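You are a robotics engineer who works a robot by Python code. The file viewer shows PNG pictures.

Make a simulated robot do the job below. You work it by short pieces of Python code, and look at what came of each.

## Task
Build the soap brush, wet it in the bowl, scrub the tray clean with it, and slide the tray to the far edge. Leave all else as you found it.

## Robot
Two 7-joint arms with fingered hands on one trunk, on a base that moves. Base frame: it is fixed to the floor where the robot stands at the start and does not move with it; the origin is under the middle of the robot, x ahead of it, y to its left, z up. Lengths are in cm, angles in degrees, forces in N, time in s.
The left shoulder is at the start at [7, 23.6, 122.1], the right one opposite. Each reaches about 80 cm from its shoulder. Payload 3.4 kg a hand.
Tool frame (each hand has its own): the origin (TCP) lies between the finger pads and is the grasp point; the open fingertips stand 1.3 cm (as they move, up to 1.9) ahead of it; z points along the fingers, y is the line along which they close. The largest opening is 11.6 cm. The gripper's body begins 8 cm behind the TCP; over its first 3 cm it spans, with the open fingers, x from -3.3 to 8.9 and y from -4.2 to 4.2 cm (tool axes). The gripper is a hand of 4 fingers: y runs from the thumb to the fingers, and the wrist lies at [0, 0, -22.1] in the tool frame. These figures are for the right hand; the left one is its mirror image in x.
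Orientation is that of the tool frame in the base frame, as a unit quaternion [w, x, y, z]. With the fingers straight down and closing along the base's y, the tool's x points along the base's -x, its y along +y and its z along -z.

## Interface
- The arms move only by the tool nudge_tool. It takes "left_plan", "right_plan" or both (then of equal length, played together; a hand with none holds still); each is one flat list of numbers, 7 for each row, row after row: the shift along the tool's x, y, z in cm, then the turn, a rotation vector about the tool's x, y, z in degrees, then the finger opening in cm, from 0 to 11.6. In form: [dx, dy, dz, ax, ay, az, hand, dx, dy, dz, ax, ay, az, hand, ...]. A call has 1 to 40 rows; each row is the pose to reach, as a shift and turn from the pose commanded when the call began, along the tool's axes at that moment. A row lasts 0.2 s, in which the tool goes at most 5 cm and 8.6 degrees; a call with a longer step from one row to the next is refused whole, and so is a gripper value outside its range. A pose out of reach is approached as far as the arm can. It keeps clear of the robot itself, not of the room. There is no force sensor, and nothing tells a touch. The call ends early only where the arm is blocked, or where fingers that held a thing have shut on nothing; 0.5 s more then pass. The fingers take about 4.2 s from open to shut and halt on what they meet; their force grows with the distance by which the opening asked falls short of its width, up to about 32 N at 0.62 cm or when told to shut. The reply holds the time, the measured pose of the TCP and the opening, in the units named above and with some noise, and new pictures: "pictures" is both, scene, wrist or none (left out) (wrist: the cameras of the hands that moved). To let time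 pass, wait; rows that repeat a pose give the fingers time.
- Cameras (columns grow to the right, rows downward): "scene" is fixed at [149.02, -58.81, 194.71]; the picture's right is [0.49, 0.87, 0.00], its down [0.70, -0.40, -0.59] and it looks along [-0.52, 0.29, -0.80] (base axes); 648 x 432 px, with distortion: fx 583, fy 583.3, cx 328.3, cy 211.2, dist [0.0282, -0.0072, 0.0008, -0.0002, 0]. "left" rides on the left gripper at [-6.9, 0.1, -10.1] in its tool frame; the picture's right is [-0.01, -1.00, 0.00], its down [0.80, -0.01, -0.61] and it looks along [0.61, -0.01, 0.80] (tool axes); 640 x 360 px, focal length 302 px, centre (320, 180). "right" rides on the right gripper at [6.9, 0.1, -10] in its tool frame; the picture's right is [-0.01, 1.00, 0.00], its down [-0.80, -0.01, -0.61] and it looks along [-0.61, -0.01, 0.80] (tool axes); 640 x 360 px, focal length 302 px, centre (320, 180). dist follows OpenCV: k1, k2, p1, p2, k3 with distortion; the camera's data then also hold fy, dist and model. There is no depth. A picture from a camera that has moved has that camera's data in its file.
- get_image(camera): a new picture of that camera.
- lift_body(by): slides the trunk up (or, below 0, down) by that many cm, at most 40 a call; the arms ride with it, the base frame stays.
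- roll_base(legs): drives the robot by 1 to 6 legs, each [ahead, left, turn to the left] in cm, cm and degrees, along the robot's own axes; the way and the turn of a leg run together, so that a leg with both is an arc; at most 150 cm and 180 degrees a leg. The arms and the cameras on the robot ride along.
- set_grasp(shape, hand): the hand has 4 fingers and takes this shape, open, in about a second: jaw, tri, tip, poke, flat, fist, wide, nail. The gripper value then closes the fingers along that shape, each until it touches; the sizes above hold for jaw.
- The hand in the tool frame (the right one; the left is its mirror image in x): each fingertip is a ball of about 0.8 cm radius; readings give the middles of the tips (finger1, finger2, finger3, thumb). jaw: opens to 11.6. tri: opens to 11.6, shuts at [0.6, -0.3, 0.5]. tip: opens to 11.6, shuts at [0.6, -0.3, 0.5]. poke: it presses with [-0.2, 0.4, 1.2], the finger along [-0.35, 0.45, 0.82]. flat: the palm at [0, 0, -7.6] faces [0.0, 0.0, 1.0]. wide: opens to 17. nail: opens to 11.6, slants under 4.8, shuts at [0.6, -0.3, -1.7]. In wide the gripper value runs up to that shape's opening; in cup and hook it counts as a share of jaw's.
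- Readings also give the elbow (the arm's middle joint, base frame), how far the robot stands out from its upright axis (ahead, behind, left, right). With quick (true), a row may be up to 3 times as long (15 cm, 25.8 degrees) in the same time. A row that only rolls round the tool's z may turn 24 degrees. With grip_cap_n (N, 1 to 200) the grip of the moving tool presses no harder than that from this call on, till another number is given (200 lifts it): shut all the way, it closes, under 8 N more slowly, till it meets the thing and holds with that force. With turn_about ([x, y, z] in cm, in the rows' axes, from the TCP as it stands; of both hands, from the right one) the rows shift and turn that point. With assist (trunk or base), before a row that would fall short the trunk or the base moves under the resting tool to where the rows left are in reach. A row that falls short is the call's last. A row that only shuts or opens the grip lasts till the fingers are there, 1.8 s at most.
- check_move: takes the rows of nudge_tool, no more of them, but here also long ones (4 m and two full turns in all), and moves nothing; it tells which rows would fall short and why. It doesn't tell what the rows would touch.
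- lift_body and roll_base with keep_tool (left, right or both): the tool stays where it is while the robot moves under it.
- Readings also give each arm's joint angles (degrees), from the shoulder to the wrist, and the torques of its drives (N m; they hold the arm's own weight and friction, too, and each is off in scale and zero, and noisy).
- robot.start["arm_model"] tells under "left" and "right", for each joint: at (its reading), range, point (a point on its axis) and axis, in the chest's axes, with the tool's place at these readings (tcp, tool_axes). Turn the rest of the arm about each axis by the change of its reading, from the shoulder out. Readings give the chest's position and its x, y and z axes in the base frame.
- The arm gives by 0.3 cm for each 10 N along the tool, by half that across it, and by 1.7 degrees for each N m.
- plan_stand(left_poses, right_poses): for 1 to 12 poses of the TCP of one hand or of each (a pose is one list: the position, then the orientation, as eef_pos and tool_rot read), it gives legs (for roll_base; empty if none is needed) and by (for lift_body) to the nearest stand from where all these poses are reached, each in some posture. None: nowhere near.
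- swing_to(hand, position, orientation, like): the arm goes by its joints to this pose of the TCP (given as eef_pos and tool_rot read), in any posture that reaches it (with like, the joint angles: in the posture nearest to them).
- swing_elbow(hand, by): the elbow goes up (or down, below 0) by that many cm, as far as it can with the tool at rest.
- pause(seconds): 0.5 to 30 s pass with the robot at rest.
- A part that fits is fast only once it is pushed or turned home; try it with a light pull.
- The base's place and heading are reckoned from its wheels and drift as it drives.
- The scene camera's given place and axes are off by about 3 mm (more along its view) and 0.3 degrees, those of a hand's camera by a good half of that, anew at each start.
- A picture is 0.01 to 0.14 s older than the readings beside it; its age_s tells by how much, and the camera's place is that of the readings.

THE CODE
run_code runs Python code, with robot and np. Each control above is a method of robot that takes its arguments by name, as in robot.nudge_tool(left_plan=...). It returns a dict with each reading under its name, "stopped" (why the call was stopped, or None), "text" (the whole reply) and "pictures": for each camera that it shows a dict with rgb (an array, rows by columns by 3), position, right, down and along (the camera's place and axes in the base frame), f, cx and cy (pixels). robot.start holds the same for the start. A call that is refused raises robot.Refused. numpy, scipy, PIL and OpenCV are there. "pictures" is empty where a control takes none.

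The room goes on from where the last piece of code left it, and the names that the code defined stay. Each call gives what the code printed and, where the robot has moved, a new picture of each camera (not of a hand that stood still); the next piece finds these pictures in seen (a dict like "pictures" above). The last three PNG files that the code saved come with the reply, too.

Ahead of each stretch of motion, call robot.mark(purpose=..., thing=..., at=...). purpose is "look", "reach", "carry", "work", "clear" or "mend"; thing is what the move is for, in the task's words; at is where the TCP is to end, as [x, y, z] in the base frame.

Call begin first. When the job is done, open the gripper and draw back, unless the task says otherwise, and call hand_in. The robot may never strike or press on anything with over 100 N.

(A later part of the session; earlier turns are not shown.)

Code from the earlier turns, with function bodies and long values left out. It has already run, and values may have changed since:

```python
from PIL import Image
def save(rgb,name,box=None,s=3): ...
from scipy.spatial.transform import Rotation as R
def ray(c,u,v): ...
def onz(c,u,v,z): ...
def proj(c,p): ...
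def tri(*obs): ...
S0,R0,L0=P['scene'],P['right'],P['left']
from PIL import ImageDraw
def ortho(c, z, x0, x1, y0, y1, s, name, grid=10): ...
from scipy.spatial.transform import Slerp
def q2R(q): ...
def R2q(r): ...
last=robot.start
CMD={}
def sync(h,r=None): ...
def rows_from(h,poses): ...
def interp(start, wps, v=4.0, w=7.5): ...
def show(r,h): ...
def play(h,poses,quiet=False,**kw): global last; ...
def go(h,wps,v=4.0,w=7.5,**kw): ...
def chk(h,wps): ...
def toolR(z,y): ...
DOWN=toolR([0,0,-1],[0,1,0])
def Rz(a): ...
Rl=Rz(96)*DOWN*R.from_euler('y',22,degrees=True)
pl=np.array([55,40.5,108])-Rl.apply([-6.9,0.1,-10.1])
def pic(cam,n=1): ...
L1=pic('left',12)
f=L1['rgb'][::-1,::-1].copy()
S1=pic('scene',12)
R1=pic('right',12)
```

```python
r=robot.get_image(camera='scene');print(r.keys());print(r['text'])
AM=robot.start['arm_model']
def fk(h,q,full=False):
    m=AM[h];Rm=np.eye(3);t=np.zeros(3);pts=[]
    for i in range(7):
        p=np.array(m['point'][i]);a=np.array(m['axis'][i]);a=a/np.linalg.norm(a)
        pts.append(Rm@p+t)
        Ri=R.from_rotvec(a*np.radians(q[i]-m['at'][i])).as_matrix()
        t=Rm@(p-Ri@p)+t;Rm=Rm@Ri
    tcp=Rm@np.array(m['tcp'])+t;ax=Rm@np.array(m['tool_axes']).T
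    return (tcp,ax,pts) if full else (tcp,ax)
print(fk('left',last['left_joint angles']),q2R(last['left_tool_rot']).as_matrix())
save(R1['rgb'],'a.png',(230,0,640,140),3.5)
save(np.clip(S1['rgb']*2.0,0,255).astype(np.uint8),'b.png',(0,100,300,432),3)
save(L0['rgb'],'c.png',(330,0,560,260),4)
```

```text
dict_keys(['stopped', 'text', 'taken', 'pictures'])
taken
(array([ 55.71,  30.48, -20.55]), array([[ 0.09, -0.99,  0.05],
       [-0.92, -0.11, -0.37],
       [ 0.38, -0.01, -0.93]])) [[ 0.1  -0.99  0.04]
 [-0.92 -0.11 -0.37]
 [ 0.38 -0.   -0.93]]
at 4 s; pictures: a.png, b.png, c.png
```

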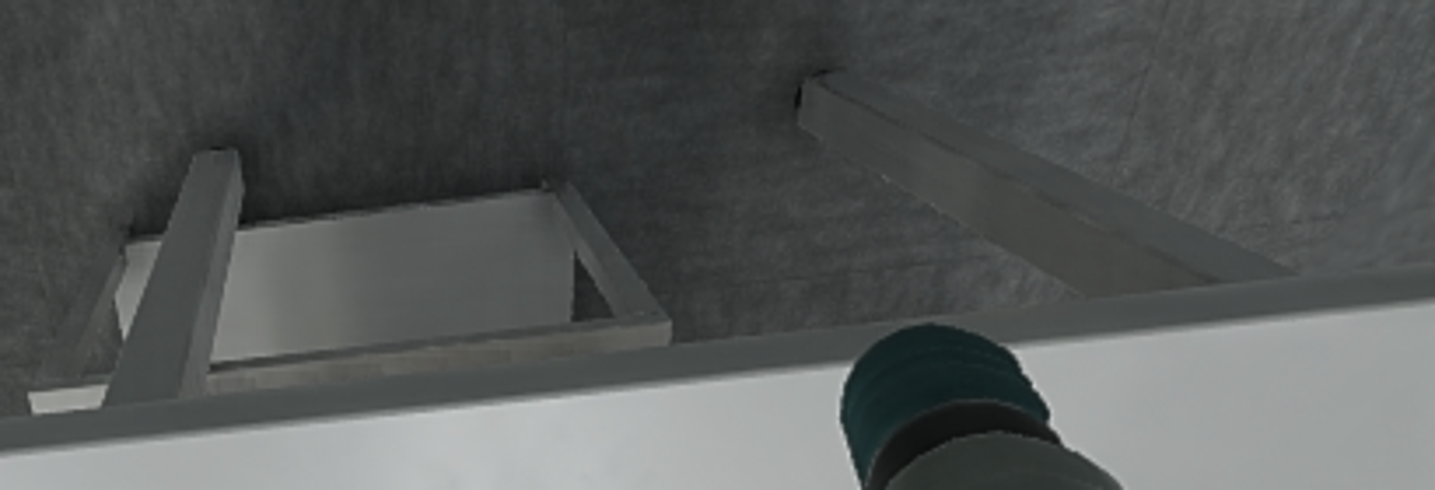

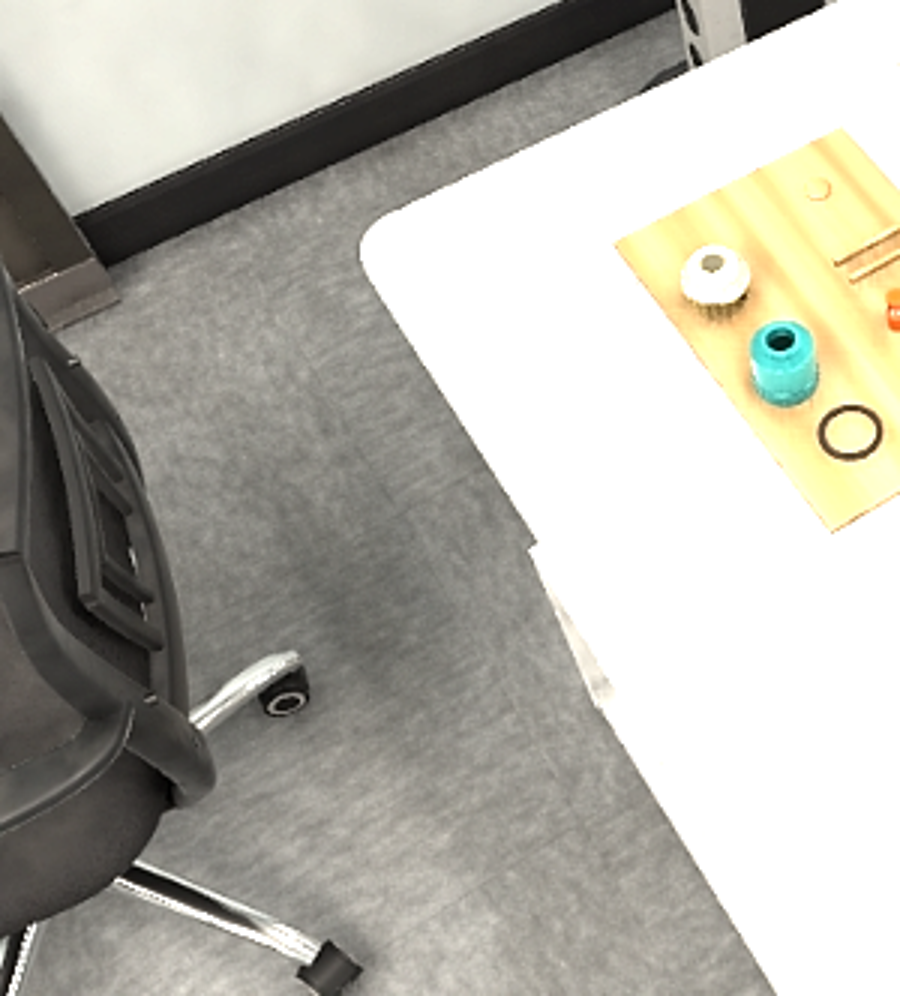

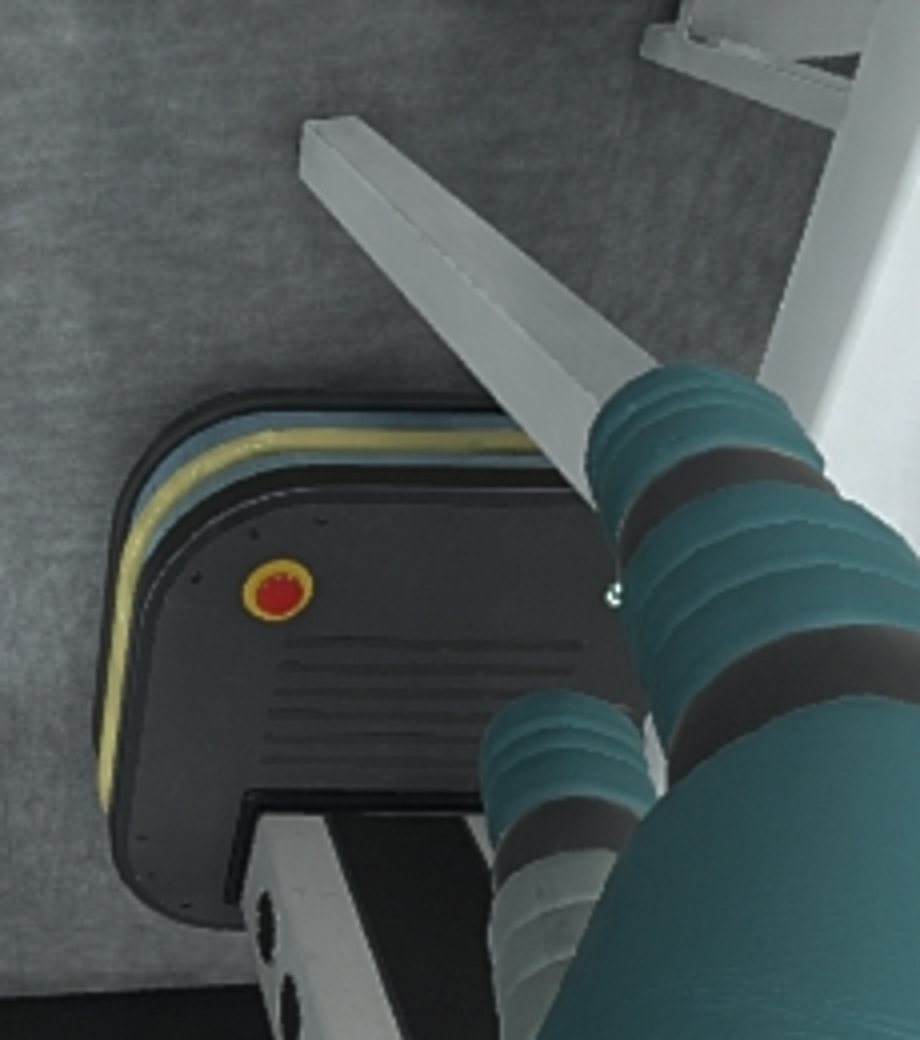

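```python
for n,(u,v) in dict(legR_a=(193,152),legR_b=(237,150),legR_c=(244,188),legL_a=(800,122),legL_b=(803,80),legL_c=(842,73),trol_a=(130,240),trol_b=(567,182)).items():
    print(n,onz(R1,230+u/3.5,v/3.5,0))
for n,(u,v) in dict(a=(300,175),b=(303,122),c=(357,117),trol=(643,45)).items(): print(n,onz(L0,330+u/4,v/4,0))
for z in (5,12,20):
    print(z,[onz(L0,330+u/4,v/4,z)[:2] for u,v in [(450,392),(260,392),(160,435),(115,530),(97,740),(140,900),(230,928)]])
print('wall',onz(S1,37,187,0),onz(S1,222,103,0),'post',onz(S1,40,200,0))
def stand(o,hd):
    Rb=Rz(hd).as_matrix()[:2,:2];o=np.array(o)
    for n,p in dict(legR=(41.5,-43),legL1=(35.5,4.7),legL2=(35.3,8.7),trol=(50,-17)).items(): print(n,Rb.T@(np.array(p)-o))
    rs=o+Rb@[7,-23.6];ls=o+Rb@[7,23.6];print('rs',rs,'ls',ls)
    print([round(np.linalg.norm(np.array(p)-rs),1) for p in [(75.3,-29.7),(68.2,-21.3),(69,-16),(58,-33.3)]])
stand((10,-21),20)
qd=R2q(DOWN)
print(robot.plan_stand(right_poses=[[75.3,-29.7,77]+qd,[69,-16,88]+qd,[75.3,-29.7,88]+qd,[58,-33.3,82]+qd])['text'])
```

```text
legR_a [ 41.7 -47.7   0. ]
legR_b [ 41.56 -43.7    0.  ]
legR_c [ 44.85 -43.23   0.  ]
legL_a [39.7   6.65  0.  ]
legL_b [36.33  6.    0.  ]
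legL_c [35.81  9.25  0.  ]
trol_a [ 49.46 -54.31   0.  ]
trol_b [ 44.6  -13.45   0.  ]
a [36.01  9.12  0.  ]
b [39.67  9.55  0.  ]
c [40.04  5.63  0.  ]
trol [ 44.91 -13.84   0.  ]
5 [array([21.01, -4.51]), array([20.87, 10.72]), array([17.12, 18.34]), array([ 8.34, 21.27]), array([-14.78,  21.02]), array([-36.98,  14.6 ]), array([-41.3 ,   4.13])]
12 [array([23.83, -1.53]), array([23.7 , 12.55]), array([20.24, 19.59]), array([12.12, 22.3 ]), array([-9.26, 22.08]), array([-29.79,  16.14]), array([-33.79,   6.46])]
20 [array([27.05,  1.88]), array([26.94, 14.65]), array([23.79, 21.03]), array([16.43, 23.49]), array([-2.96, 23.29]), array([-21.57,  17.9 ]), array([-25.2 ,   9.12])]
wall [-48.37 -89.4   -0.  ] [-57.45  -0.49   0.  ] post [-40.68 -89.97   0.  ]
legR [ 22.08 -31.45]
legL1 [32.75 15.43]
legL2 [33.93 19.26]
trol [38.96 -9.92]
rs [ 24.65 -40.78] ls [8.51 3.57]
[np.float64(51.8), np.float64(47.7), np.float64(50.8), np.float64(34.2)]
legs: [[15.0, -15.0, 0.0], [0.0, 0.0, 30.0]]
by: -10.0
at 4 s; pictures: scene
```

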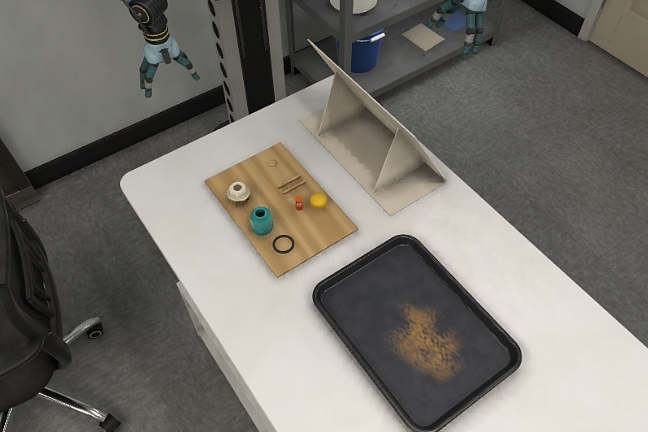

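```python
robot.mark(purpose="reach",thing="valve of the soap brush",at=[68.2,-21.3,79.6])
r=robot.roll_base(legs=[[6.2,-22.5,20]]);last=r;print(r['text'])
sync('left');sync('right')
R2=pic('right',8);L2=pic('left',4);S2=pic('scene',8)
def flip(c): return c['rgb'][::-1,::-1].copy()
save(R2['rgb'],'a.png',None,2)
```

```text
t: 6.3
left_eef_pos: [52.21, 27.0, 101.32]
left_tool_rot: [0.101, 0.833, -0.519, 0.163]
left_opening: 11.59
left_shape: jaw
left_fingertips: [[-1.94, 6.56, 0.47], [1.92, 6.63, 0.48], [1.93, -6.62, 0.51], [-1.9, -6.6, 0.51]]
left_joint angles: [59.5, 45.5, -38.0, 71.3, -99.1, 100.7, 22.4]
left_joint torques: [11.35, 5.2, 5.91, 3.24, 0.32, -0.29, -0.05]
left_elbow: [19.68, 27.38, 113.61]
right_eef_pos: [46.21, -46.31, 92.32]
right_tool_rot: [-0.001, -0.173, 0.985, 0.001]
right_opening: 11.57
right_shape: jaw
right_fingertips: [[1.86, 6.57, 0.56], [-1.96, 6.65, 0.54], [-1.86, -6.64, 0.45], [1.89, -6.55, 0.46]]
right_joint angles: [6.8, 126.5, -41.7, 144.0, 89.2, -42.5, -51.7]
right_joint torques: [4.0, 8.51, 3.02, 0.2, -0.03, 0.16, 0.02]
right_elbow: [32.92, -62.25, 136.73]
trunk travel left (down, up): [-72.8, 21.2]
robot x, y, heading: [10.2, -21.06, 20.0]
stands out: [64.0, 26.3, 49.2, 54.3]
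chest position: [10.2, -21.03, 122.08]
chest axes: [[0.9387, 0.3447, -0.0025], [-0.3447, 0.9387, 0.001], [0.0027, -0.0001, 1.0]]
at 6 s; pictures: scene, right, left, a.png
```

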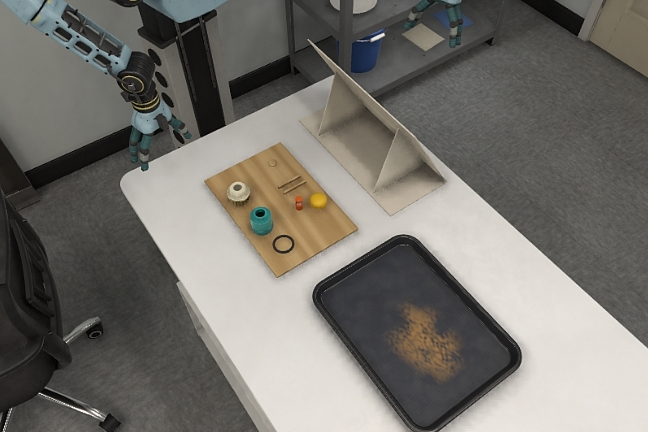

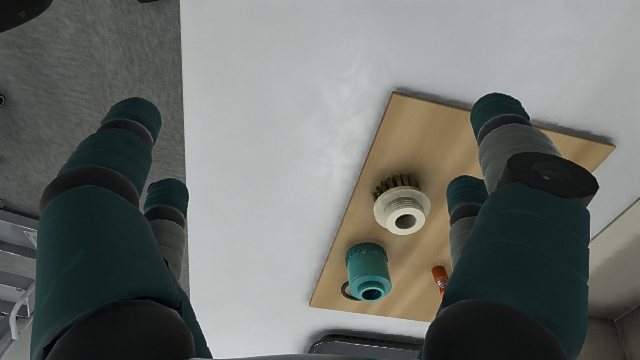

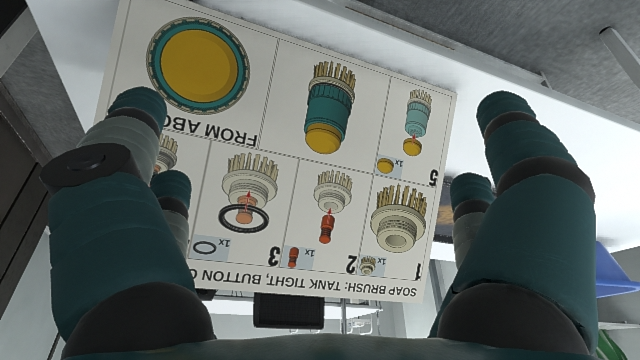

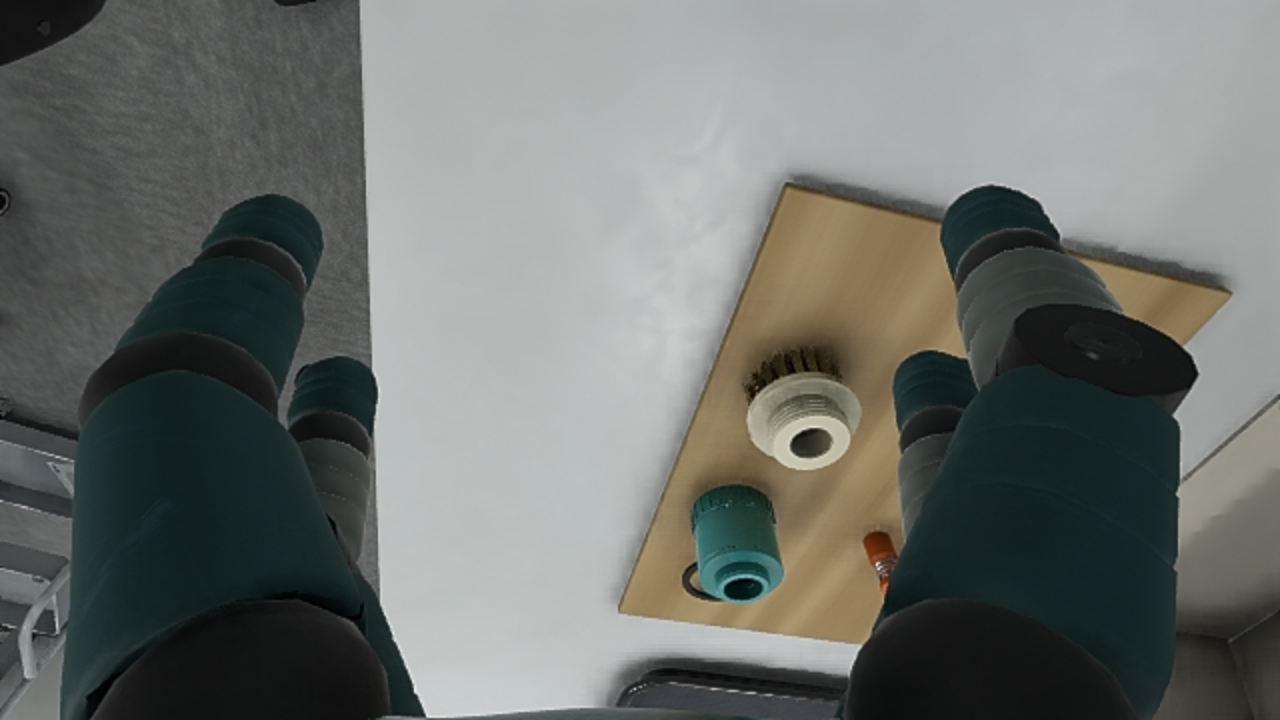

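```python
r=robot.set_grasp(shape='tri',hand='right');last=r;print(r['right_fingertips'],r['right_opening'])
RR=Rz(20)*DOWN
CMD['right'][1]=RR
r=go('right',[([56.5,-34,88.5],RR,11.6)])
r=robot.lift_body(by=-13,keep_tool='right');last=r;show(r,'right');sync('left')
R3=pic('right',8)
print(R3['position'],R3['along'])
save(R3['rgb'],'a.png',(170,60,470,360),4)
```

```text
[[1.86, 6.57, 0.56], [-1.96, 6.65, 0.54], [-1.86, -6.64, 0.45], [1.89, -6.55, 0.46]] 11.57
t 9.6 stopped None right [ 56.48 -34.09  88.55] [-0.001, -0.173, 0.985, 0.001] open 11.57 q [-55.4, 124.2, 26.4, 119.2, 91.6, -51.9, -37.7] tau [9.62, 3.52, 4.46, 0.0, -0.1, 0.02, 0.02] elbow [46.2, -56.1, 129.6]
t 12.1 stopped None right [ 56.52 -34.15  88.6 ] [-0.001, -0.173, 0.985, 0.001] open 11.57 q [-33.3, 116.8, 29.7, 124.0, 105.4, -72.5, -44.1] tau [7.57, 6.26, 5.47, -1.34, 0.0, 0.11, 0.03] elbow [41.78, -59.73, 119.2]
[ 49.99 -36.52  98.77] [ 0.57  0.2  -0.8 ]
at 12 s; pictures: scene, right, left, a.png
```

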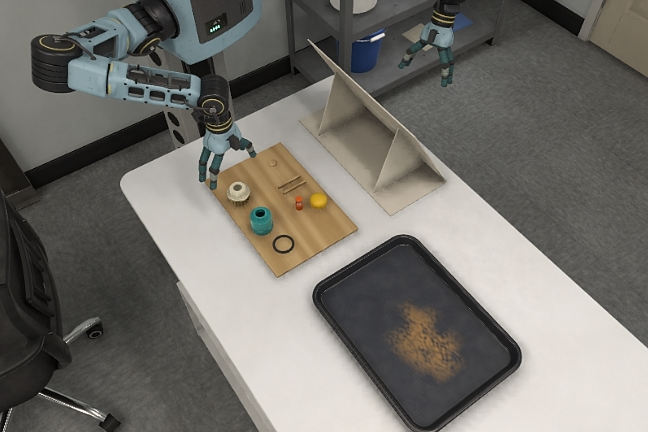

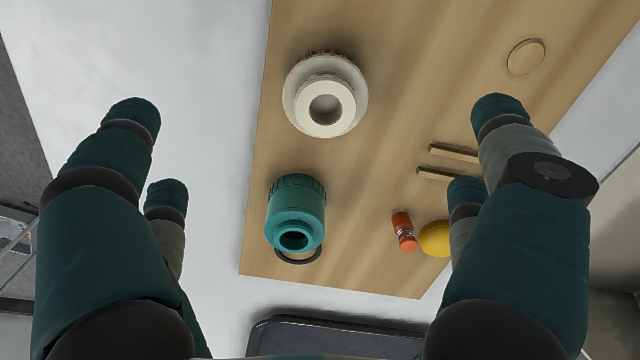

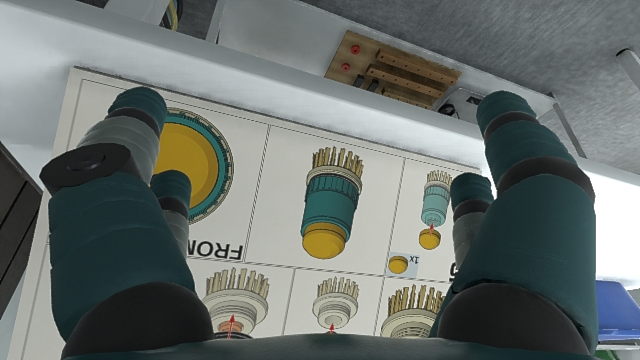

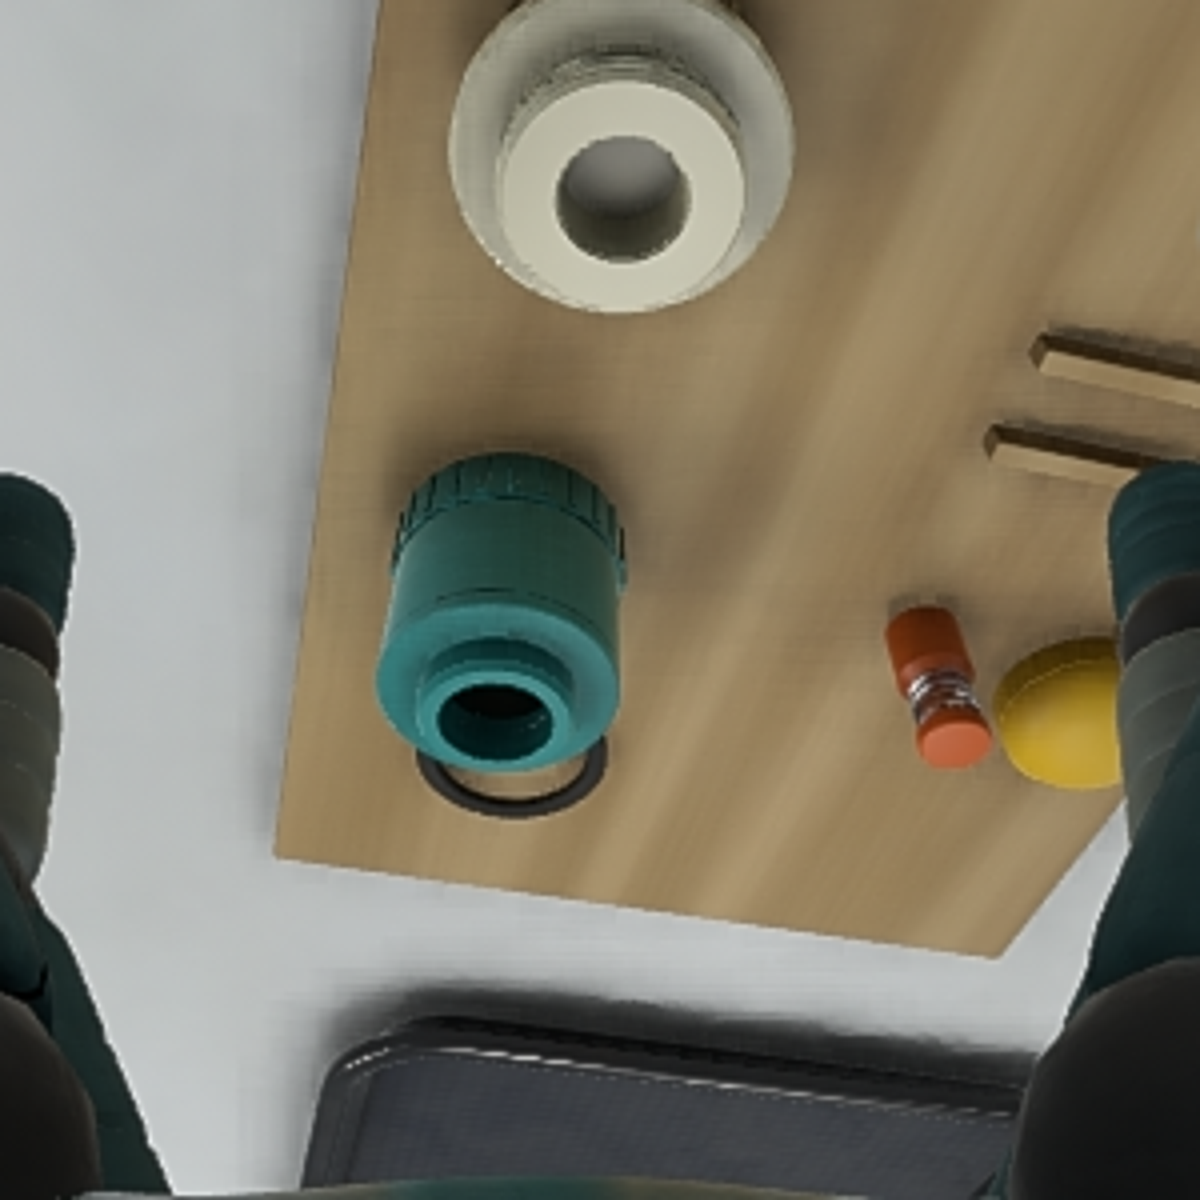

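```python
from scipy.optimize import least_squares
from scipy.ndimage import map_coordinates,gaussian_filter
for i in range(3):
    c=robot.get_image(camera='right')['pictures']['right'];print(c['position'],np.round(c['along'],4).tolist())
def circ(p,angs):
    a=np.radians(angs);return np.stack([p[0]+p[3]*np.cos(a),p[1]+p[3]*np.sin(a),np.full(len(a),p[2])],1)
def edges(c,p,angs,rng=2.5,thr=6):
    uv=proj(c,circ(p,angs));t=proj(c,circ(p,angs+1))-proj(c,circ(p,angs-1))
    n=np.stack([t[:,1],-t[:,0]],1);n/=np.linalg.norm(n,axis=1)[:,None]
    s=np.arange(-rng-0.5,rng+0.51,0.1);im=c['rgb'].astype(float);out=[]
    Q=uv[:,None,:]+s[None,:,None]*n[:,None,:]
    prof=np.stack([map_coordinates(im[...,k],[Q[...,1],Q[...,0]],order=3) for k in range(3)],-1)
    g=np.linalg.norm(prof[:,10:]-prof[:,:-10],axis=-1)
    for i in range(len(uv)):
        j=g[i].argmax()
        if g[i,j]>thr and 0<j<g.shape[1]-1: out.append(Q[i,j+5])
    return np.array(out)
def fit1(c,p,angs=None,rng=2.5,fixr=False,it=3):
    angs=np.arange(0,360,4.) if angs is None else np.array(angs,float)
    p=np.array(p,float)
    for k in range(it):
        e=edges(c,p,angs,rng if k==0 else min(rng,1.5));W=np.array([onz(c,u,v,p[2]) for u,v in e])
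        f=lambda x:np.hypot(W[:,0]-x[0],W[:,1]-x[1])-(p[3] if fixr else x[2])
        s=least_squares(f,[p[0],p[1],p[3]],loss='soft_l1',f_scale=0.02)
        p=np.array([s.x[0],s.x[1],p[2],p[3] if fixr else s.x[2]])
    return p,round(float(np.median(np.abs(s.fun))),3),len(e)
def over(c,circs,name,box=None,s=4,pts=()):
    box=box or (0,0,c['rgb'].shape[1],c['rgb'].shape[0])
    im=Image.fromarray(c['rgb']).crop(box);im=im.resize((int(im.width*s),int(im.height*s)),Image.BICUBIC);d=ImageDraw.Draw(im)
    T=lambda uv:(uv+0.5-np.array(box[:2]))*s
    for p in circs:
        for u,v in T(proj(c,circ(p,np.arange(0,360,5.)))): d.ellipse([u-1,v-1,u+1,v+1],fill=(255,0,255))
    for p in pts:
        u,v=T(proj(c,p))[0];d.line([u-6,v,u+6,v],fill=(255,0,0));d.line([u,v-6,u,v+6],fill=(255,0,0))
    im.save(name)
obs=[]
for c,(u,v) in ((R2,(405.5,221)),(R3,(325.4,109.5))):
    p=list(onz(c,u,v,80.5))
    a=fit1(c,p+[0.92]);print(a);obs.append((c,*proj(c,a[0][:3])[0]))
print(tri(*obs))
obs=[]
for c,(u,v) in ((R2,(371.5,293.5)),(R3,(293.3,240))):
    p=list(onz(c,u,v,81.3))
    a=fit1(c,p+[1.2],rng=1.5);print(a);obs.append((c,*proj(c,a[0][:3])[0]))
print(tri(*obs))
print('corner',tri((R2,309,305.5),(R3,238.3,273.5)))
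```

```text
[ 49.99 -36.52  98.77] [0.5693, 0.2033, -0.7966]
[ 49.99 -36.52  98.77] [0.5693, 0.2033, -0.7966]
[ 49.99 -36.52  98.77] [0.5693, 0.2033, -0.7966]
(array([ 57.7 , -33.19,  80.5 ,   1.07]), 0.014, 90)
(array([ 57.58, -33.43,  80.5 ,   1.09]), 0.007, 90)
(array([ 57.38, -33.49,  80.92]), [0.02, 0.02])
(array([ 69.59, -31.49,  81.3 ,   1.21]), 0.014, 90)
(array([ 69.35, -32.04,  81.3 ,   1.24]), 0.01, 90)
(array([ 68.23, -32.3 ,  82.29]), [0.01, 0.01])
corner (array([ 82.76, -35.4 ,  76.33]), [0.04, 0.04])
at 12 s; pictures: none, as the robot has not moved
```

```python
pv=onz(R3,408,245.5,80.3);print(pv)
tgt=np.array([pv[0],pv[1],84.0])-RR.apply([0.6,-0.3,0])
ps=interp(CMD['right'],[(tgt,RR,5.0)],v=1.8)
ps=[(p,r_,5.0) for p,r_,g in ps]
r=play('right',ps);print(r['right_fingertips'])
R4=pic('right',8)
save(R4['rgb'],'a.png',None,2.5)
```

```text
[ 67.63 -21.64  80.3 ]
t 14.7 stopped None right [ 67.44 -21.82  84.37] [-0.002, -0.173, 0.985, 0.0] open 4.94 q [-66.1, 146.4, 50.1, 84.8, 113.9, -67.6, -50.4] tau [13.0, 1.28, 5.39, -1.42, -0.08, 0.16, 0.05] elbow [50.71, -45.43, 117.14]
[[1.88, 3.3, 0.54], [-1.89, 3.28, 0.54], [-1.79, -3.3, 0.44], [1.89, -3.31, 0.53]]
at 15 s; pictures: scene, right, a.png
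```

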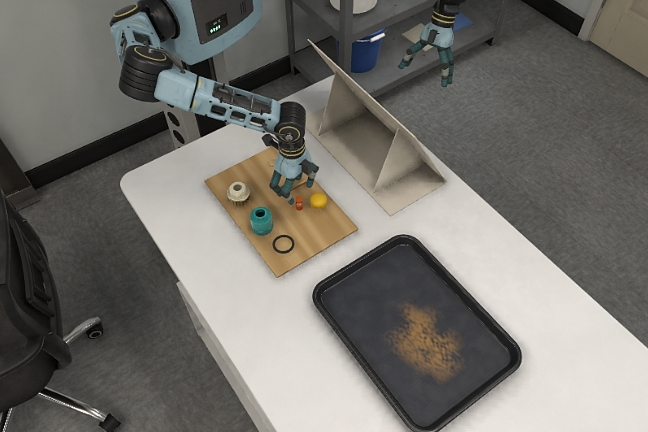

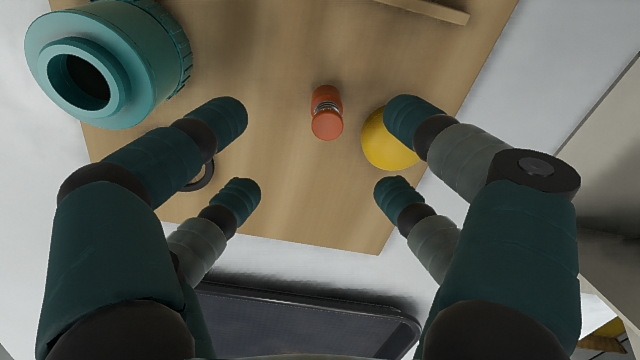

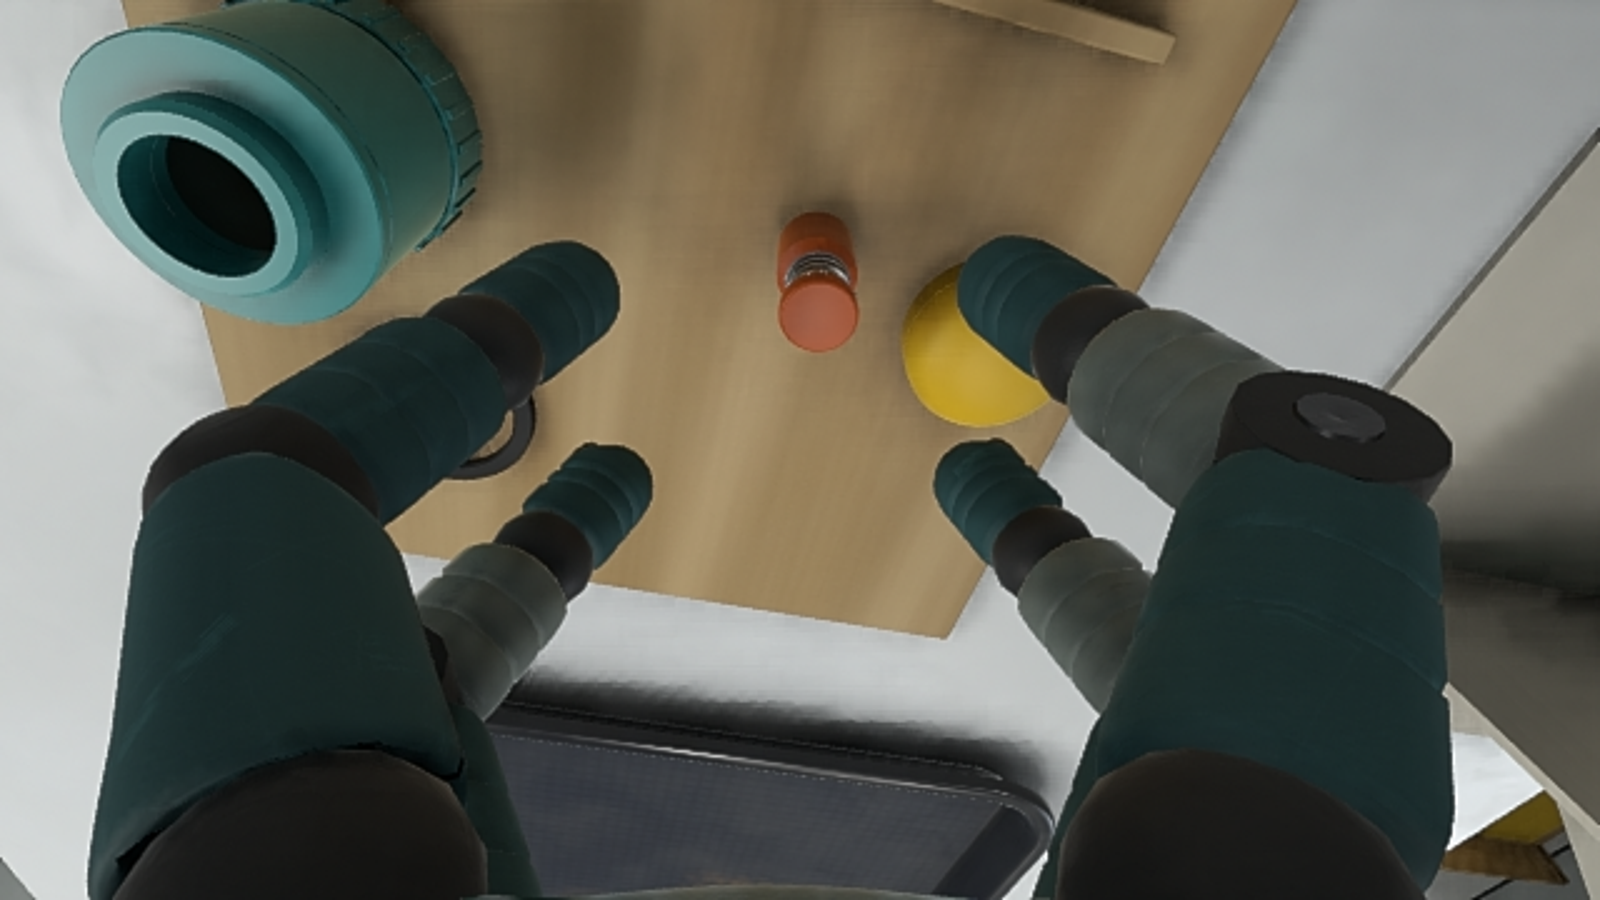

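```python
def chest(r=None):
    r=r or last;return np.array(r['chest position']),np.array(r['chest axes']).T
def ik(h,p,rot,q0,ez=None,ch=None):
    c,A=ch or chest();pt=A.T@(np.array(p)-c);Rt=A.T@rot.as_matrix();rg=np.array(AM[h]['range'])
    def f(q):
        t,ax,pts=fk(h,q,True)
        e=list(t-pt)+list(R.from_matrix(ax@Rt.T).as_rotvec()*30)+list((q-q0)*0.0005)
        if ez is not None: e.append(((A@pts[3]+c)[2]-ez)*0.03)
        return e
    s=least_squares(f,np.clip(q0,rg[:,0]+.1,rg[:,1]-.1),bounds=(rg[:,0],rg[:,1]))
    t,ax,pts=fk(h,s.x,True)
    return s.x,round(float(np.linalg.norm(s.fun[:6])),2),A@pts[3]+c
q=np.array(last['right_joint angles'])
for p in ([69.5,-21,79.5],[59.3,-33,82],[75,-30,77],[68.5,-16,78]):
    qq=q.copy();print(p)
    for ez in (116,112,108,104,100):
        qq,e,el=ik('right',p,RR,qq,ez);print(ez,qq.round(),e,el)
obs=[]
for c,(u,v) in ((R2,(371.5,293.5)),(R3,(293.3,240)),(R4,(79,84))):
    p=list(onz(c,u,v,82.2))
    a=fit1(c,p+[1.17],rng=2.5 if c is R4 else 1.5);print(a);obs.append((c,*proj(c,a[0][:3])[0]))
print(tri(*obs),tri(*obs[1:]))
obs=[]
for c,(u,v) in ((R3,(408,245.5)),(R4,(327,126.5))):
    p=list(onz(c,u,v,80.5))
    a=fit1(c,p+[0.8],angs=np.arange(-60,100,4),rng=2);print(a);obs.append((c,*proj(c,a[0][:3])[0]))
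print(tri(*obs))
print('corner',tri((R4,378,255),(R3,419.3,299)))
save(R4['rgb'],'a.png',(280,70,380,160),10)
```

```text
[69.5, -21, 79.5]
116 [-66. 147.  43.  86. 115. -57. -52.] 3.1 [ 50.71 -45.15 116.88]
112 [-66. 147.  43.  86. 115. -57. -52.] 3.1 [ 50.71 -45.15 116.88]
108 [-66. 147.  43.  86. 115. -57. -52.] 3.1 [ 50.71 -45.15 116.88]
104 [-66. 147.  43.  86. 115. -57. -52.] 3.1 [ 50.71 -45.15 116.88]
100 [-66. 147.  43.  86. 115. -57. -52.] 3.1 [ 50.71 -45.15 116.88]
[59.3, -33, 82]
116 [-55. 119.  39. 116.  98. -66. -44.] 0.0 [ 45.36 -57.39 116.  ]
112 [-66. 115.  54. 116.  93. -73. -43.] 0.0 [ 45.18 -58.54 112.98]
108 [-66. 115.  54. 116.  93. -73. -43.] 0.0 [ 45.18 -58.54 112.98]
104 [-66. 114.  54. 116.  93. -73. -43.] 0.0 [ 45.18 -58.54 112.98]
100 [-66. 114.  54. 116.  93. -73. -43.] 0.01 [ 45.18 -58.55 112.98]
[75, -30, 77]
116 [-66. 147.  29.  75. 129. -52. -72.] 2.64 [ 50.77 -45.62 116.4 ]
112 [-66. 147.  29.  75. 129. -52. -72.] 2.64 [ 50.77 -45.62 116.4 ]
108 [-66. 147.  29.  75. 129. -52. -72.] 2.64 [ 50.77 -45.62 116.4 ]
104 [-66. 147.  29.  75. 129. -52. -72.] 2.64 [ 50.77 -45.62 116.4 ]
100 [-66. 147.  29.  75. 129. -52. -72.] 2.64 [ 50.77 -45.62 116.4 ]
[68.5, -16, 78]
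116 [-66. 147.  45.  91. 112. -53. -45.] 6.36 [ 50.7  -45.09 116.96]
112 [-66. 147.  45.  91. 112. -53. -45.] 6.36 [ 50.7  -45.09 116.96]
108 [-66. 147.  45.  91. 112. -53. -45.] 6.36 [ 50.7  -45.09 116.96]
104 [-66. 147.  45.  91. 112. -53. -45.] 6.36 [ 50.7  -45.09 116.96]
100 [-66. 147.  45.  91. 112. -53. -45.] 6.36 [ 50.7  -45.09 116.96]
(array([ 68.34, -32.22,  82.2 ,   1.16]), 0.013, 90)
(array([ 68.35, -32.28,  82.2 ,   1.17]), 0.01, 90)
(array([ 68.42, -32.24,  82.2 ,   1.18]), 0.004, 90)
(array([ 68.39, -32.24,  82.18]), [0.04, 0.03, 0.03]) (array([ 68.44, -32.27,  82.14]), [0.02, 0.02])
(array([ 67.47, -21.75,  80.5 ,   0.81]), 0.018, 40)
(array([ 67.66, -21.55,  80.5 ,   0.82]), 0.006, 40)
(array([ 67.81, -21.48,  80.15]), [0.01, 0.01])
corner (array([ 80.46, -11.64,  76.31]), [0.03, 0.03])
at 15 s; pictures: a.png
```

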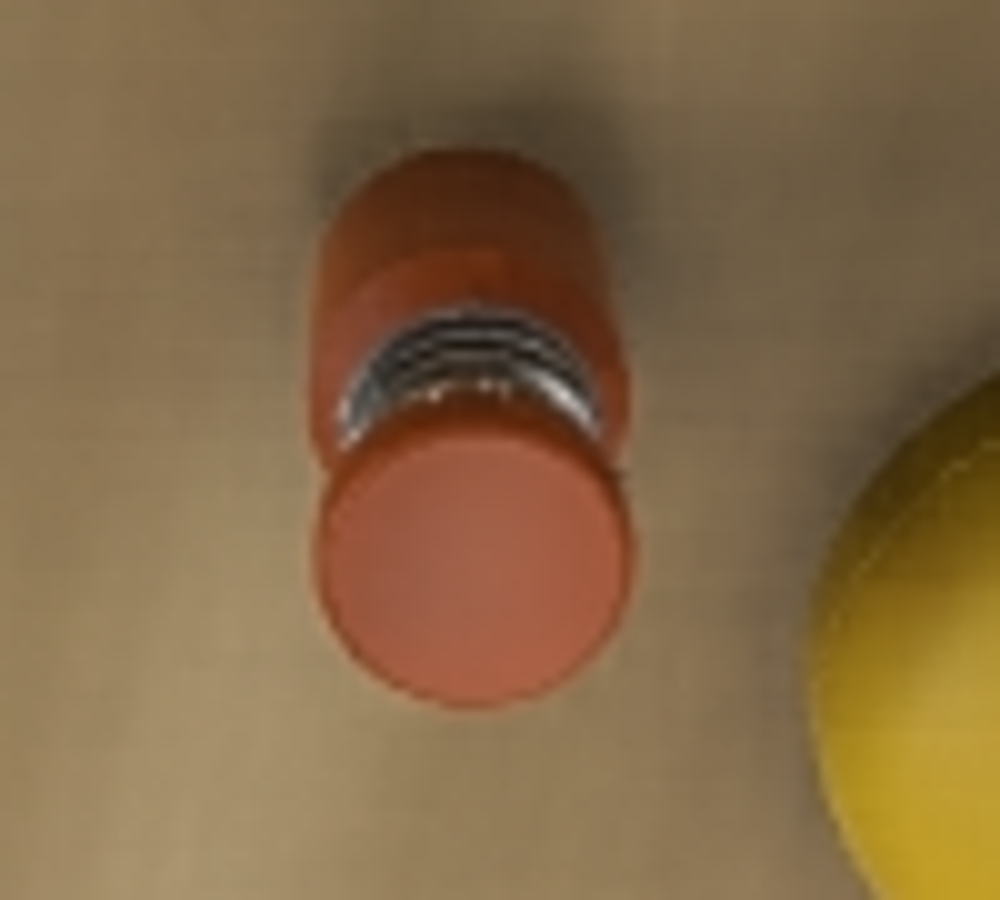

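```python
q2=np.array([114,34,-130,84.8,113.9,-67.6,-50.4])
for p in ([62,-32,92],[69.5,-21,79.5],[59.3,-33,82],[75,-30,77],[68.5,-16,78]):
    qq=q2.copy();print(p)
    for ez in (116,112,108,104,100):
        qq,e,el=ik('right',p,RR,qq,ez);print(ez,qq.round(),e,el)
chk('right',[([69.6,-20.8,80.2],RR,5)])
```

```text
[62, -32, 92]
116 [ 123.   62. -120.  108.  104.  -85.  -48.] 0.0 [ 45.31 -57.44 116.03]
112 [104.  65. -97. 108.  97. -93. -47.] 0.0 [ 45.93 -57.83 112.08]
108 [  83.   64.  -72.  108.   90. -102.  -46.] 0.0 [ 46.4  -57.49 108.08]
104 [  65.   59.  -51.  108.   83. -110.  -46.] 0.0 [ 46.69 -56.36 104.06]
100 [  58.   56.  -41.  108.   79. -115.  -47.] 0.0 [ 46.76 -55.37 101.83]
[69.5, -21, 79.5]
116 [ 110.   24. -140.   75.  123.  -59.  -57.] 0.0 [ 51.37 -40.9  115.96]
112 [ 100.   32. -121.   75.  106.  -68.  -52.] 0.0 [ 51.91 -43.63 112.06]
108 [  89.   35. -102.   75.   93.  -78.  -51.] 0.0 [ 51.86 -45.03 108.05]
104 [ 77.  36. -83.  75.  80. -86. -51.] 0.0 [ 51.35 -45.39 104.05]
100 [ 65.  33. -64.  75.  67. -95. -54.] 0.0 [ 50.4  -44.71 100.05]
[59.3, -33, 82]
116 [ 125.   61. -141.  116.   98.  -66.  -44.] 0.0 [ 45.36 -57.39 116.  ]
112 [ 110.   67. -121.  116.   91.  -75.  -43.] 0.0 [ 45.11 -58.8  112.06]
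108 [ 87.  70. -95. 116.  85. -83. -43.] 0.0 [ 44.69 -59.47 108.1 ]
104 [ 62.  68. -67. 116.  79. -91. -45.] 0.0 [ 44.11 -59.44 104.1 ]
100 [ 43.  63. -45. 116.  73. -99. -47.] 0.0 [ 43.37 -58.68 100.06]
[75, -30, 77]
116 [ 107.   29. -147.   63.  131.  -58.  -76.] 0.0 [ 51.72 -43.16 113.79]
112 [ 102.   33. -135.   63.  120.  -62.  -72.] 0.0 [ 51.74 -44.9  112.05]
108 [  90.   40. -110.   63.  100.  -72.  -68.] 0.0 [ 51.43 -47.15 108.09]
104 [ 77.  41. -86.  63.  83. -81. -68.] 0.0 [ 50.79 -47.86 104.08]
100 [ 64.  38. -61.  63.  67. -90. -71.] 0.0 [ 49.87 -47.24 100.08]
[68.5, -16, 78]
116 [ 110.   12. -146.   68.  135.  -55.  -58.] 0.0 [ 50.86 -35.25 115.89]
112 [ 100.   21. -126.   68.  112.  -65.  -51.] 0.0 [ 52.02 -38.71 112.08]
108 [  90.   26. -106.   68.   96.  -74.  -48.] 0.0 [ 52.23 -40.54 108.06]
104 [ 78.  27. -88.  68.  82. -83. -48.] 0.0 [ 51.78 -41.2  104.05]
100 [ 67.  25. -69.  69.  67. -92. -51.] 0.0 [ 50.73 -40.78 100.06]
right hand would fall short: row 1 (row 1: joint 1, 2 at its end (1 is at the shoulder); short by 3.9 cm and 0.0 degrees; another posture of the arm reaches the last pose; with assist the robot looks for a place from which the rows are in reach)
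right fingertips at the last pose, as now bent (base frame): [[66.0, -19.1, 80.0], [69.6, -17.8, 80.0], [71.8, -24.0, 80.0], [68.3, -25.3, 80.0]]
at 15 s; pictures: scene
```

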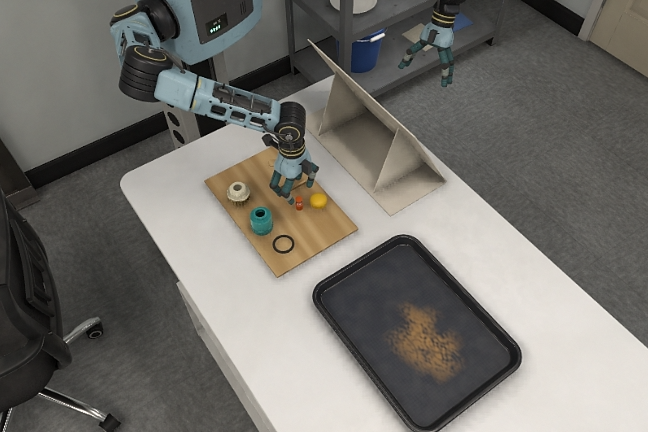

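```python
c,A=chest()
for pa,pb,ez in (([65,-25,91],[66,-25,90],108),([60,-33,91],[66,-25,90],108),([56,-40,91],[64,-28,90],108)):
    qa,e,el=ik('right',pa,RR,q,119);qb,e2,_=ik('right',pb,RR,np.array([87,50,-90,90,90,-90,-48.]),ez)
    print(qa.round(),e,qb.round(),e2)
    for t in np.linspace(0,1,9):
        tcp,ax,pts=fk('right',qa+(qb-qa)*t,True);print('  ',(A@tcp+c).round(1),(A@ax[:,2]).round(2),(A@pts[3]+c).round())
```

```text
[-58. 137.  55.  95. 112. -77. -48.] 0.0 [ 85.  48. -79.  92.  87. -98. -46.] 0.0
   [ 65. -25.  91.] [-0. -0. -1.] [ 49. -50. 119.]
   [ 69.5 -37.9  95.2] [ 0.1  -0.07 -0.99] [ 44. -56. 121.]
   [ 69.4 -48.3  96.3] [ 0.11 -0.06 -0.99] [ 40. -61. 119.]
   [ 67.4 -53.5  93.6] [ 0.08  0.03 -1.  ] [ 37. -64. 115.]
   [ 66.  -52.8  89.2] [ 0.01  0.15 -0.99] [ 37. -65. 110.]
   [ 65.6 -47.1  85.8] [-0.06  0.24 -0.97] [ 39. -64. 106.]
   [ 65.8 -39.   84.9] [-0.12  0.26 -0.96] [ 43. -61. 103.]
   [ 65.9 -30.9  86.5] [-0.12  0.17 -0.98] [ 47. -56. 104.]
   [ 66. -25.  90.] [-0. -0. -1.] [ 50. -51. 108.]
[-41. 120.  41. 114. 108. -77. -48.] 0.0 [ 85.  48. -79.  92.  87. -98. -46.] 0.0
   [ 60. -33.  91.] [-0. -0. -1.] [ 44. -58. 119.]
   [ 62.7 -40.2  92.3] [ 0.04  0.02 -1.  ] [ 40. -62. 118.]
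   [ 63.3 -44.9  91.6] [ 0.04  0.08 -1.  ] [ 38. -64. 115.]
   [ 63.3 -46.1  89.5] [ 0.01  0.17 -0.99] [ 37. -65. 110.]
   [ 63.4 -44.   87.1] [-0.03  0.25 -0.97] [ 38. -65. 106.]
   [ 63.8 -39.3  85.7] [-0.09  0.29 -0.95] [ 40. -62. 104.]
   [ 64.3 -33.7  85.7] [-0.12  0.26 -0.96] [ 44. -59. 103.]
   [ 64.9 -28.6  87.2] [-0.1   0.16 -0.98] [ 48. -55. 104.]
   [ 66. -25.  90.] [-0. -0. -1.] [ 50. -51. 108.]
[ -5. 111.   5. 126. 107. -77. -54.] 0.0 [ 85.  55. -78. 101.  88. -98. -45.] 0.0
   [ 56. -40.  91.] [-0. -0. -1.] [ 37. -63. 119.]
   [ 57.3 -41.7  90.7] [ 0.    0.07 -1.  ] [ 36. -65. 116.]
   [ 58.3 -42.1  89.8] [-0.01  0.14 -0.99] [ 36. -65. 113.]
   [ 59.2 -41.   88.7] [-0.03  0.19 -0.98] [ 37. -65. 109.]
   [ 60.  -38.9  87.8] [-0.06  0.23 -0.97] [ 39. -64. 107.]
   [ 60.9 -36.   87.4] [-0.08  0.23 -0.97] [ 41. -62. 105.]
   [ 61.7 -33.   87.6] [-0.09  0.19 -0.98] [ 44. -60. 105.]
   [ 62.7 -30.2  88.4] [-0.06  0.11 -0.99] [ 46. -57. 106.]
   [ 64. -28.  90.] [-0. -0. -1.] [ 49. -54. 108.]
at 15 s; pictures: none, as the robot has not moved
```

```python
pa=[60,-33,93];pb=[67,-24,92]
qb,e2,_=ik('right',pb,RR,np.array([87,50,-90,90,90,-90,-48.]),113);print(qb,e2)
robot.mark(purpose="mend",thing="arm posture for reaching the valve",at=pb)
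r=go('right',[([66,-24,88],RR,5),(pa,RR,5)])
if not r['stopped']:
    r=robot.swing_to(hand='right',position=pb,orientation=R2q(RR),like=[float(x) for x in qb]);last=r;show(r,'right')
    CMD['right']=[np.array(pb,float),RR,5.0]
    R5=pic('right',8);print(r['chest position'])
```

```text
[101.47  44.98 -96.94  87.63  98.   -91.47 -47.59] 0.0
t 17.1 stopped None right [ 59.41 -33.89  93.18] [-0.001, -0.173, 0.985, 0.001] open 4.98 q [-39.0, 116.2, 43.1, 115.4, 108.7, -82.4, -48.3] tau [9.07, 5.11, 5.57, -1.25, -0.02, 0.05, 0.0] elbow [42.33, -59.41, 118.71]
t 21.1 stopped None right [ 66.98 -23.96  92.05] [0.001, -0.173, 0.985, -0.001] open 4.98 q [99.0, 45.6, -92.9, 88.5, 96.0, -93.5, -46.8] tau [13.24, -0.46, 6.38, 0.08, -0.07, 0.05, 0.06] elbow [50.61, -49.84, 112.05]
[10.28, -20.74, 108.82]
at 21 s; pictures: scene, right
```

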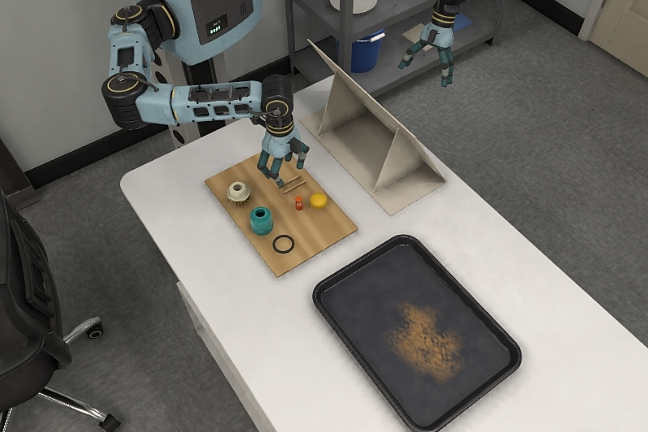

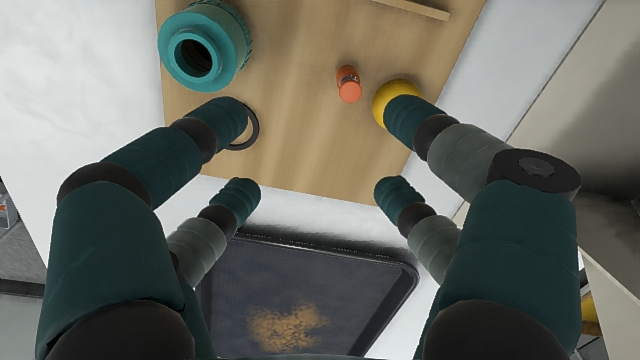

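```python
def multi(cs,p,angs=None,rng=2.5,pr=True):
    obs=[];rs=[]
    for c in cs:
        a=fit1(c,p,angs,rng)
        if pr: print('   ',a)
        obs.append((c,*proj(c,a[0][:3])[0]));rs.append(a[0][3]/(c['position'][2]-p[2]))
    t,e=tri(*obs);rad=np.mean([k*(c['position'][2]-t[2]) for k,c in zip(rs,cs)])
    return np.append(t,rad),e
print('tank',multi([R2,R3,R4,R5],[68.39,-32.24,82.18,1.18]))
print('valve',multi([R3,R4,R5],[67.8,-21.5,80.15,.84],np.arange(-60,100,4)))
print('corner',tri((R4,378,255),(R3,419.3,299),(R5,381,209)))
print('valve base',[fit1(c,[67.8,-21.5,76.1,.98],np.arange(140,260,4)) for c in (R3,R4,R5)])
H=[57.38,-33.49]
over(R3,[H+[80.92,1.06],H+[80.92,1.95],H+[79.2,3.0],H+[79.2,1.06]],'a.png',(270,40,380,150),9)
over(R2,[H+[80.92,1.06],H+[80.92,1.95],H+[79.2,3.0],H+[78.5,3.0],H+[76.1,2.8]],'b.png',(360,160,445,245),10)
V=[67.8,-21.5]
over(R4,[V+[80.15,.84],V+[78.1,.98],V+[76.1,.98]],'c.png',(200,70,440,230),5,pts=[np.array([67.44,-21.82,84.37])+RR.apply(t) for t in [[1.88, 3.3, 0.54], [-1.89, 3.28, 0.54], [-1.79, -3.3, 0.44], [1.89, -3.31, 0.53]]])
```

```text
(array([ 68.36, -32.21,  82.18,   1.16]), 0.013, 90)
    (array([ 68.37, -32.27,  82.18,   1.17]), 0.01, 90)
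    (array([ 68.43, -32.25,  82.18,   1.18]), 0.004, 90)
    (array([ 68.43, -32.29,  82.18,   1.18]), 0.006, 90)
tank (array([ 68.4 , -32.25,  82.19,   1.17]), [0.05, 0.03, 0.03, 0.04])
    (array([ 67.8 , -21.46,  80.15,   0.83]), 0.019, 40)
    (array([ 67.83, -21.48,  80.15,   0.84]), 0.006, 40)
    (array([ 67.74, -21.61,  80.15,   0.84]), 0.014, 40)
valve (array([ 67.73, -21.56,  80.25,   0.83]), [0.02, 0.07, 0.07])
corner (array([ 80.77, -11.55,  76.13]), [0.08, 0.16, 0.23])
valve base [(array([ 68.04, -21.24,  76.1 ,   0.92]), 0.006, 30), (array([ 67.93, -21.43,  76.1 ,   0.95]), 0.007, 30), (array([ 67.83, -21.52,  76.1 ,   0.9 ]), 0.008, 30)]
at 21 s; pictures: a.png, b.png, c.png
```

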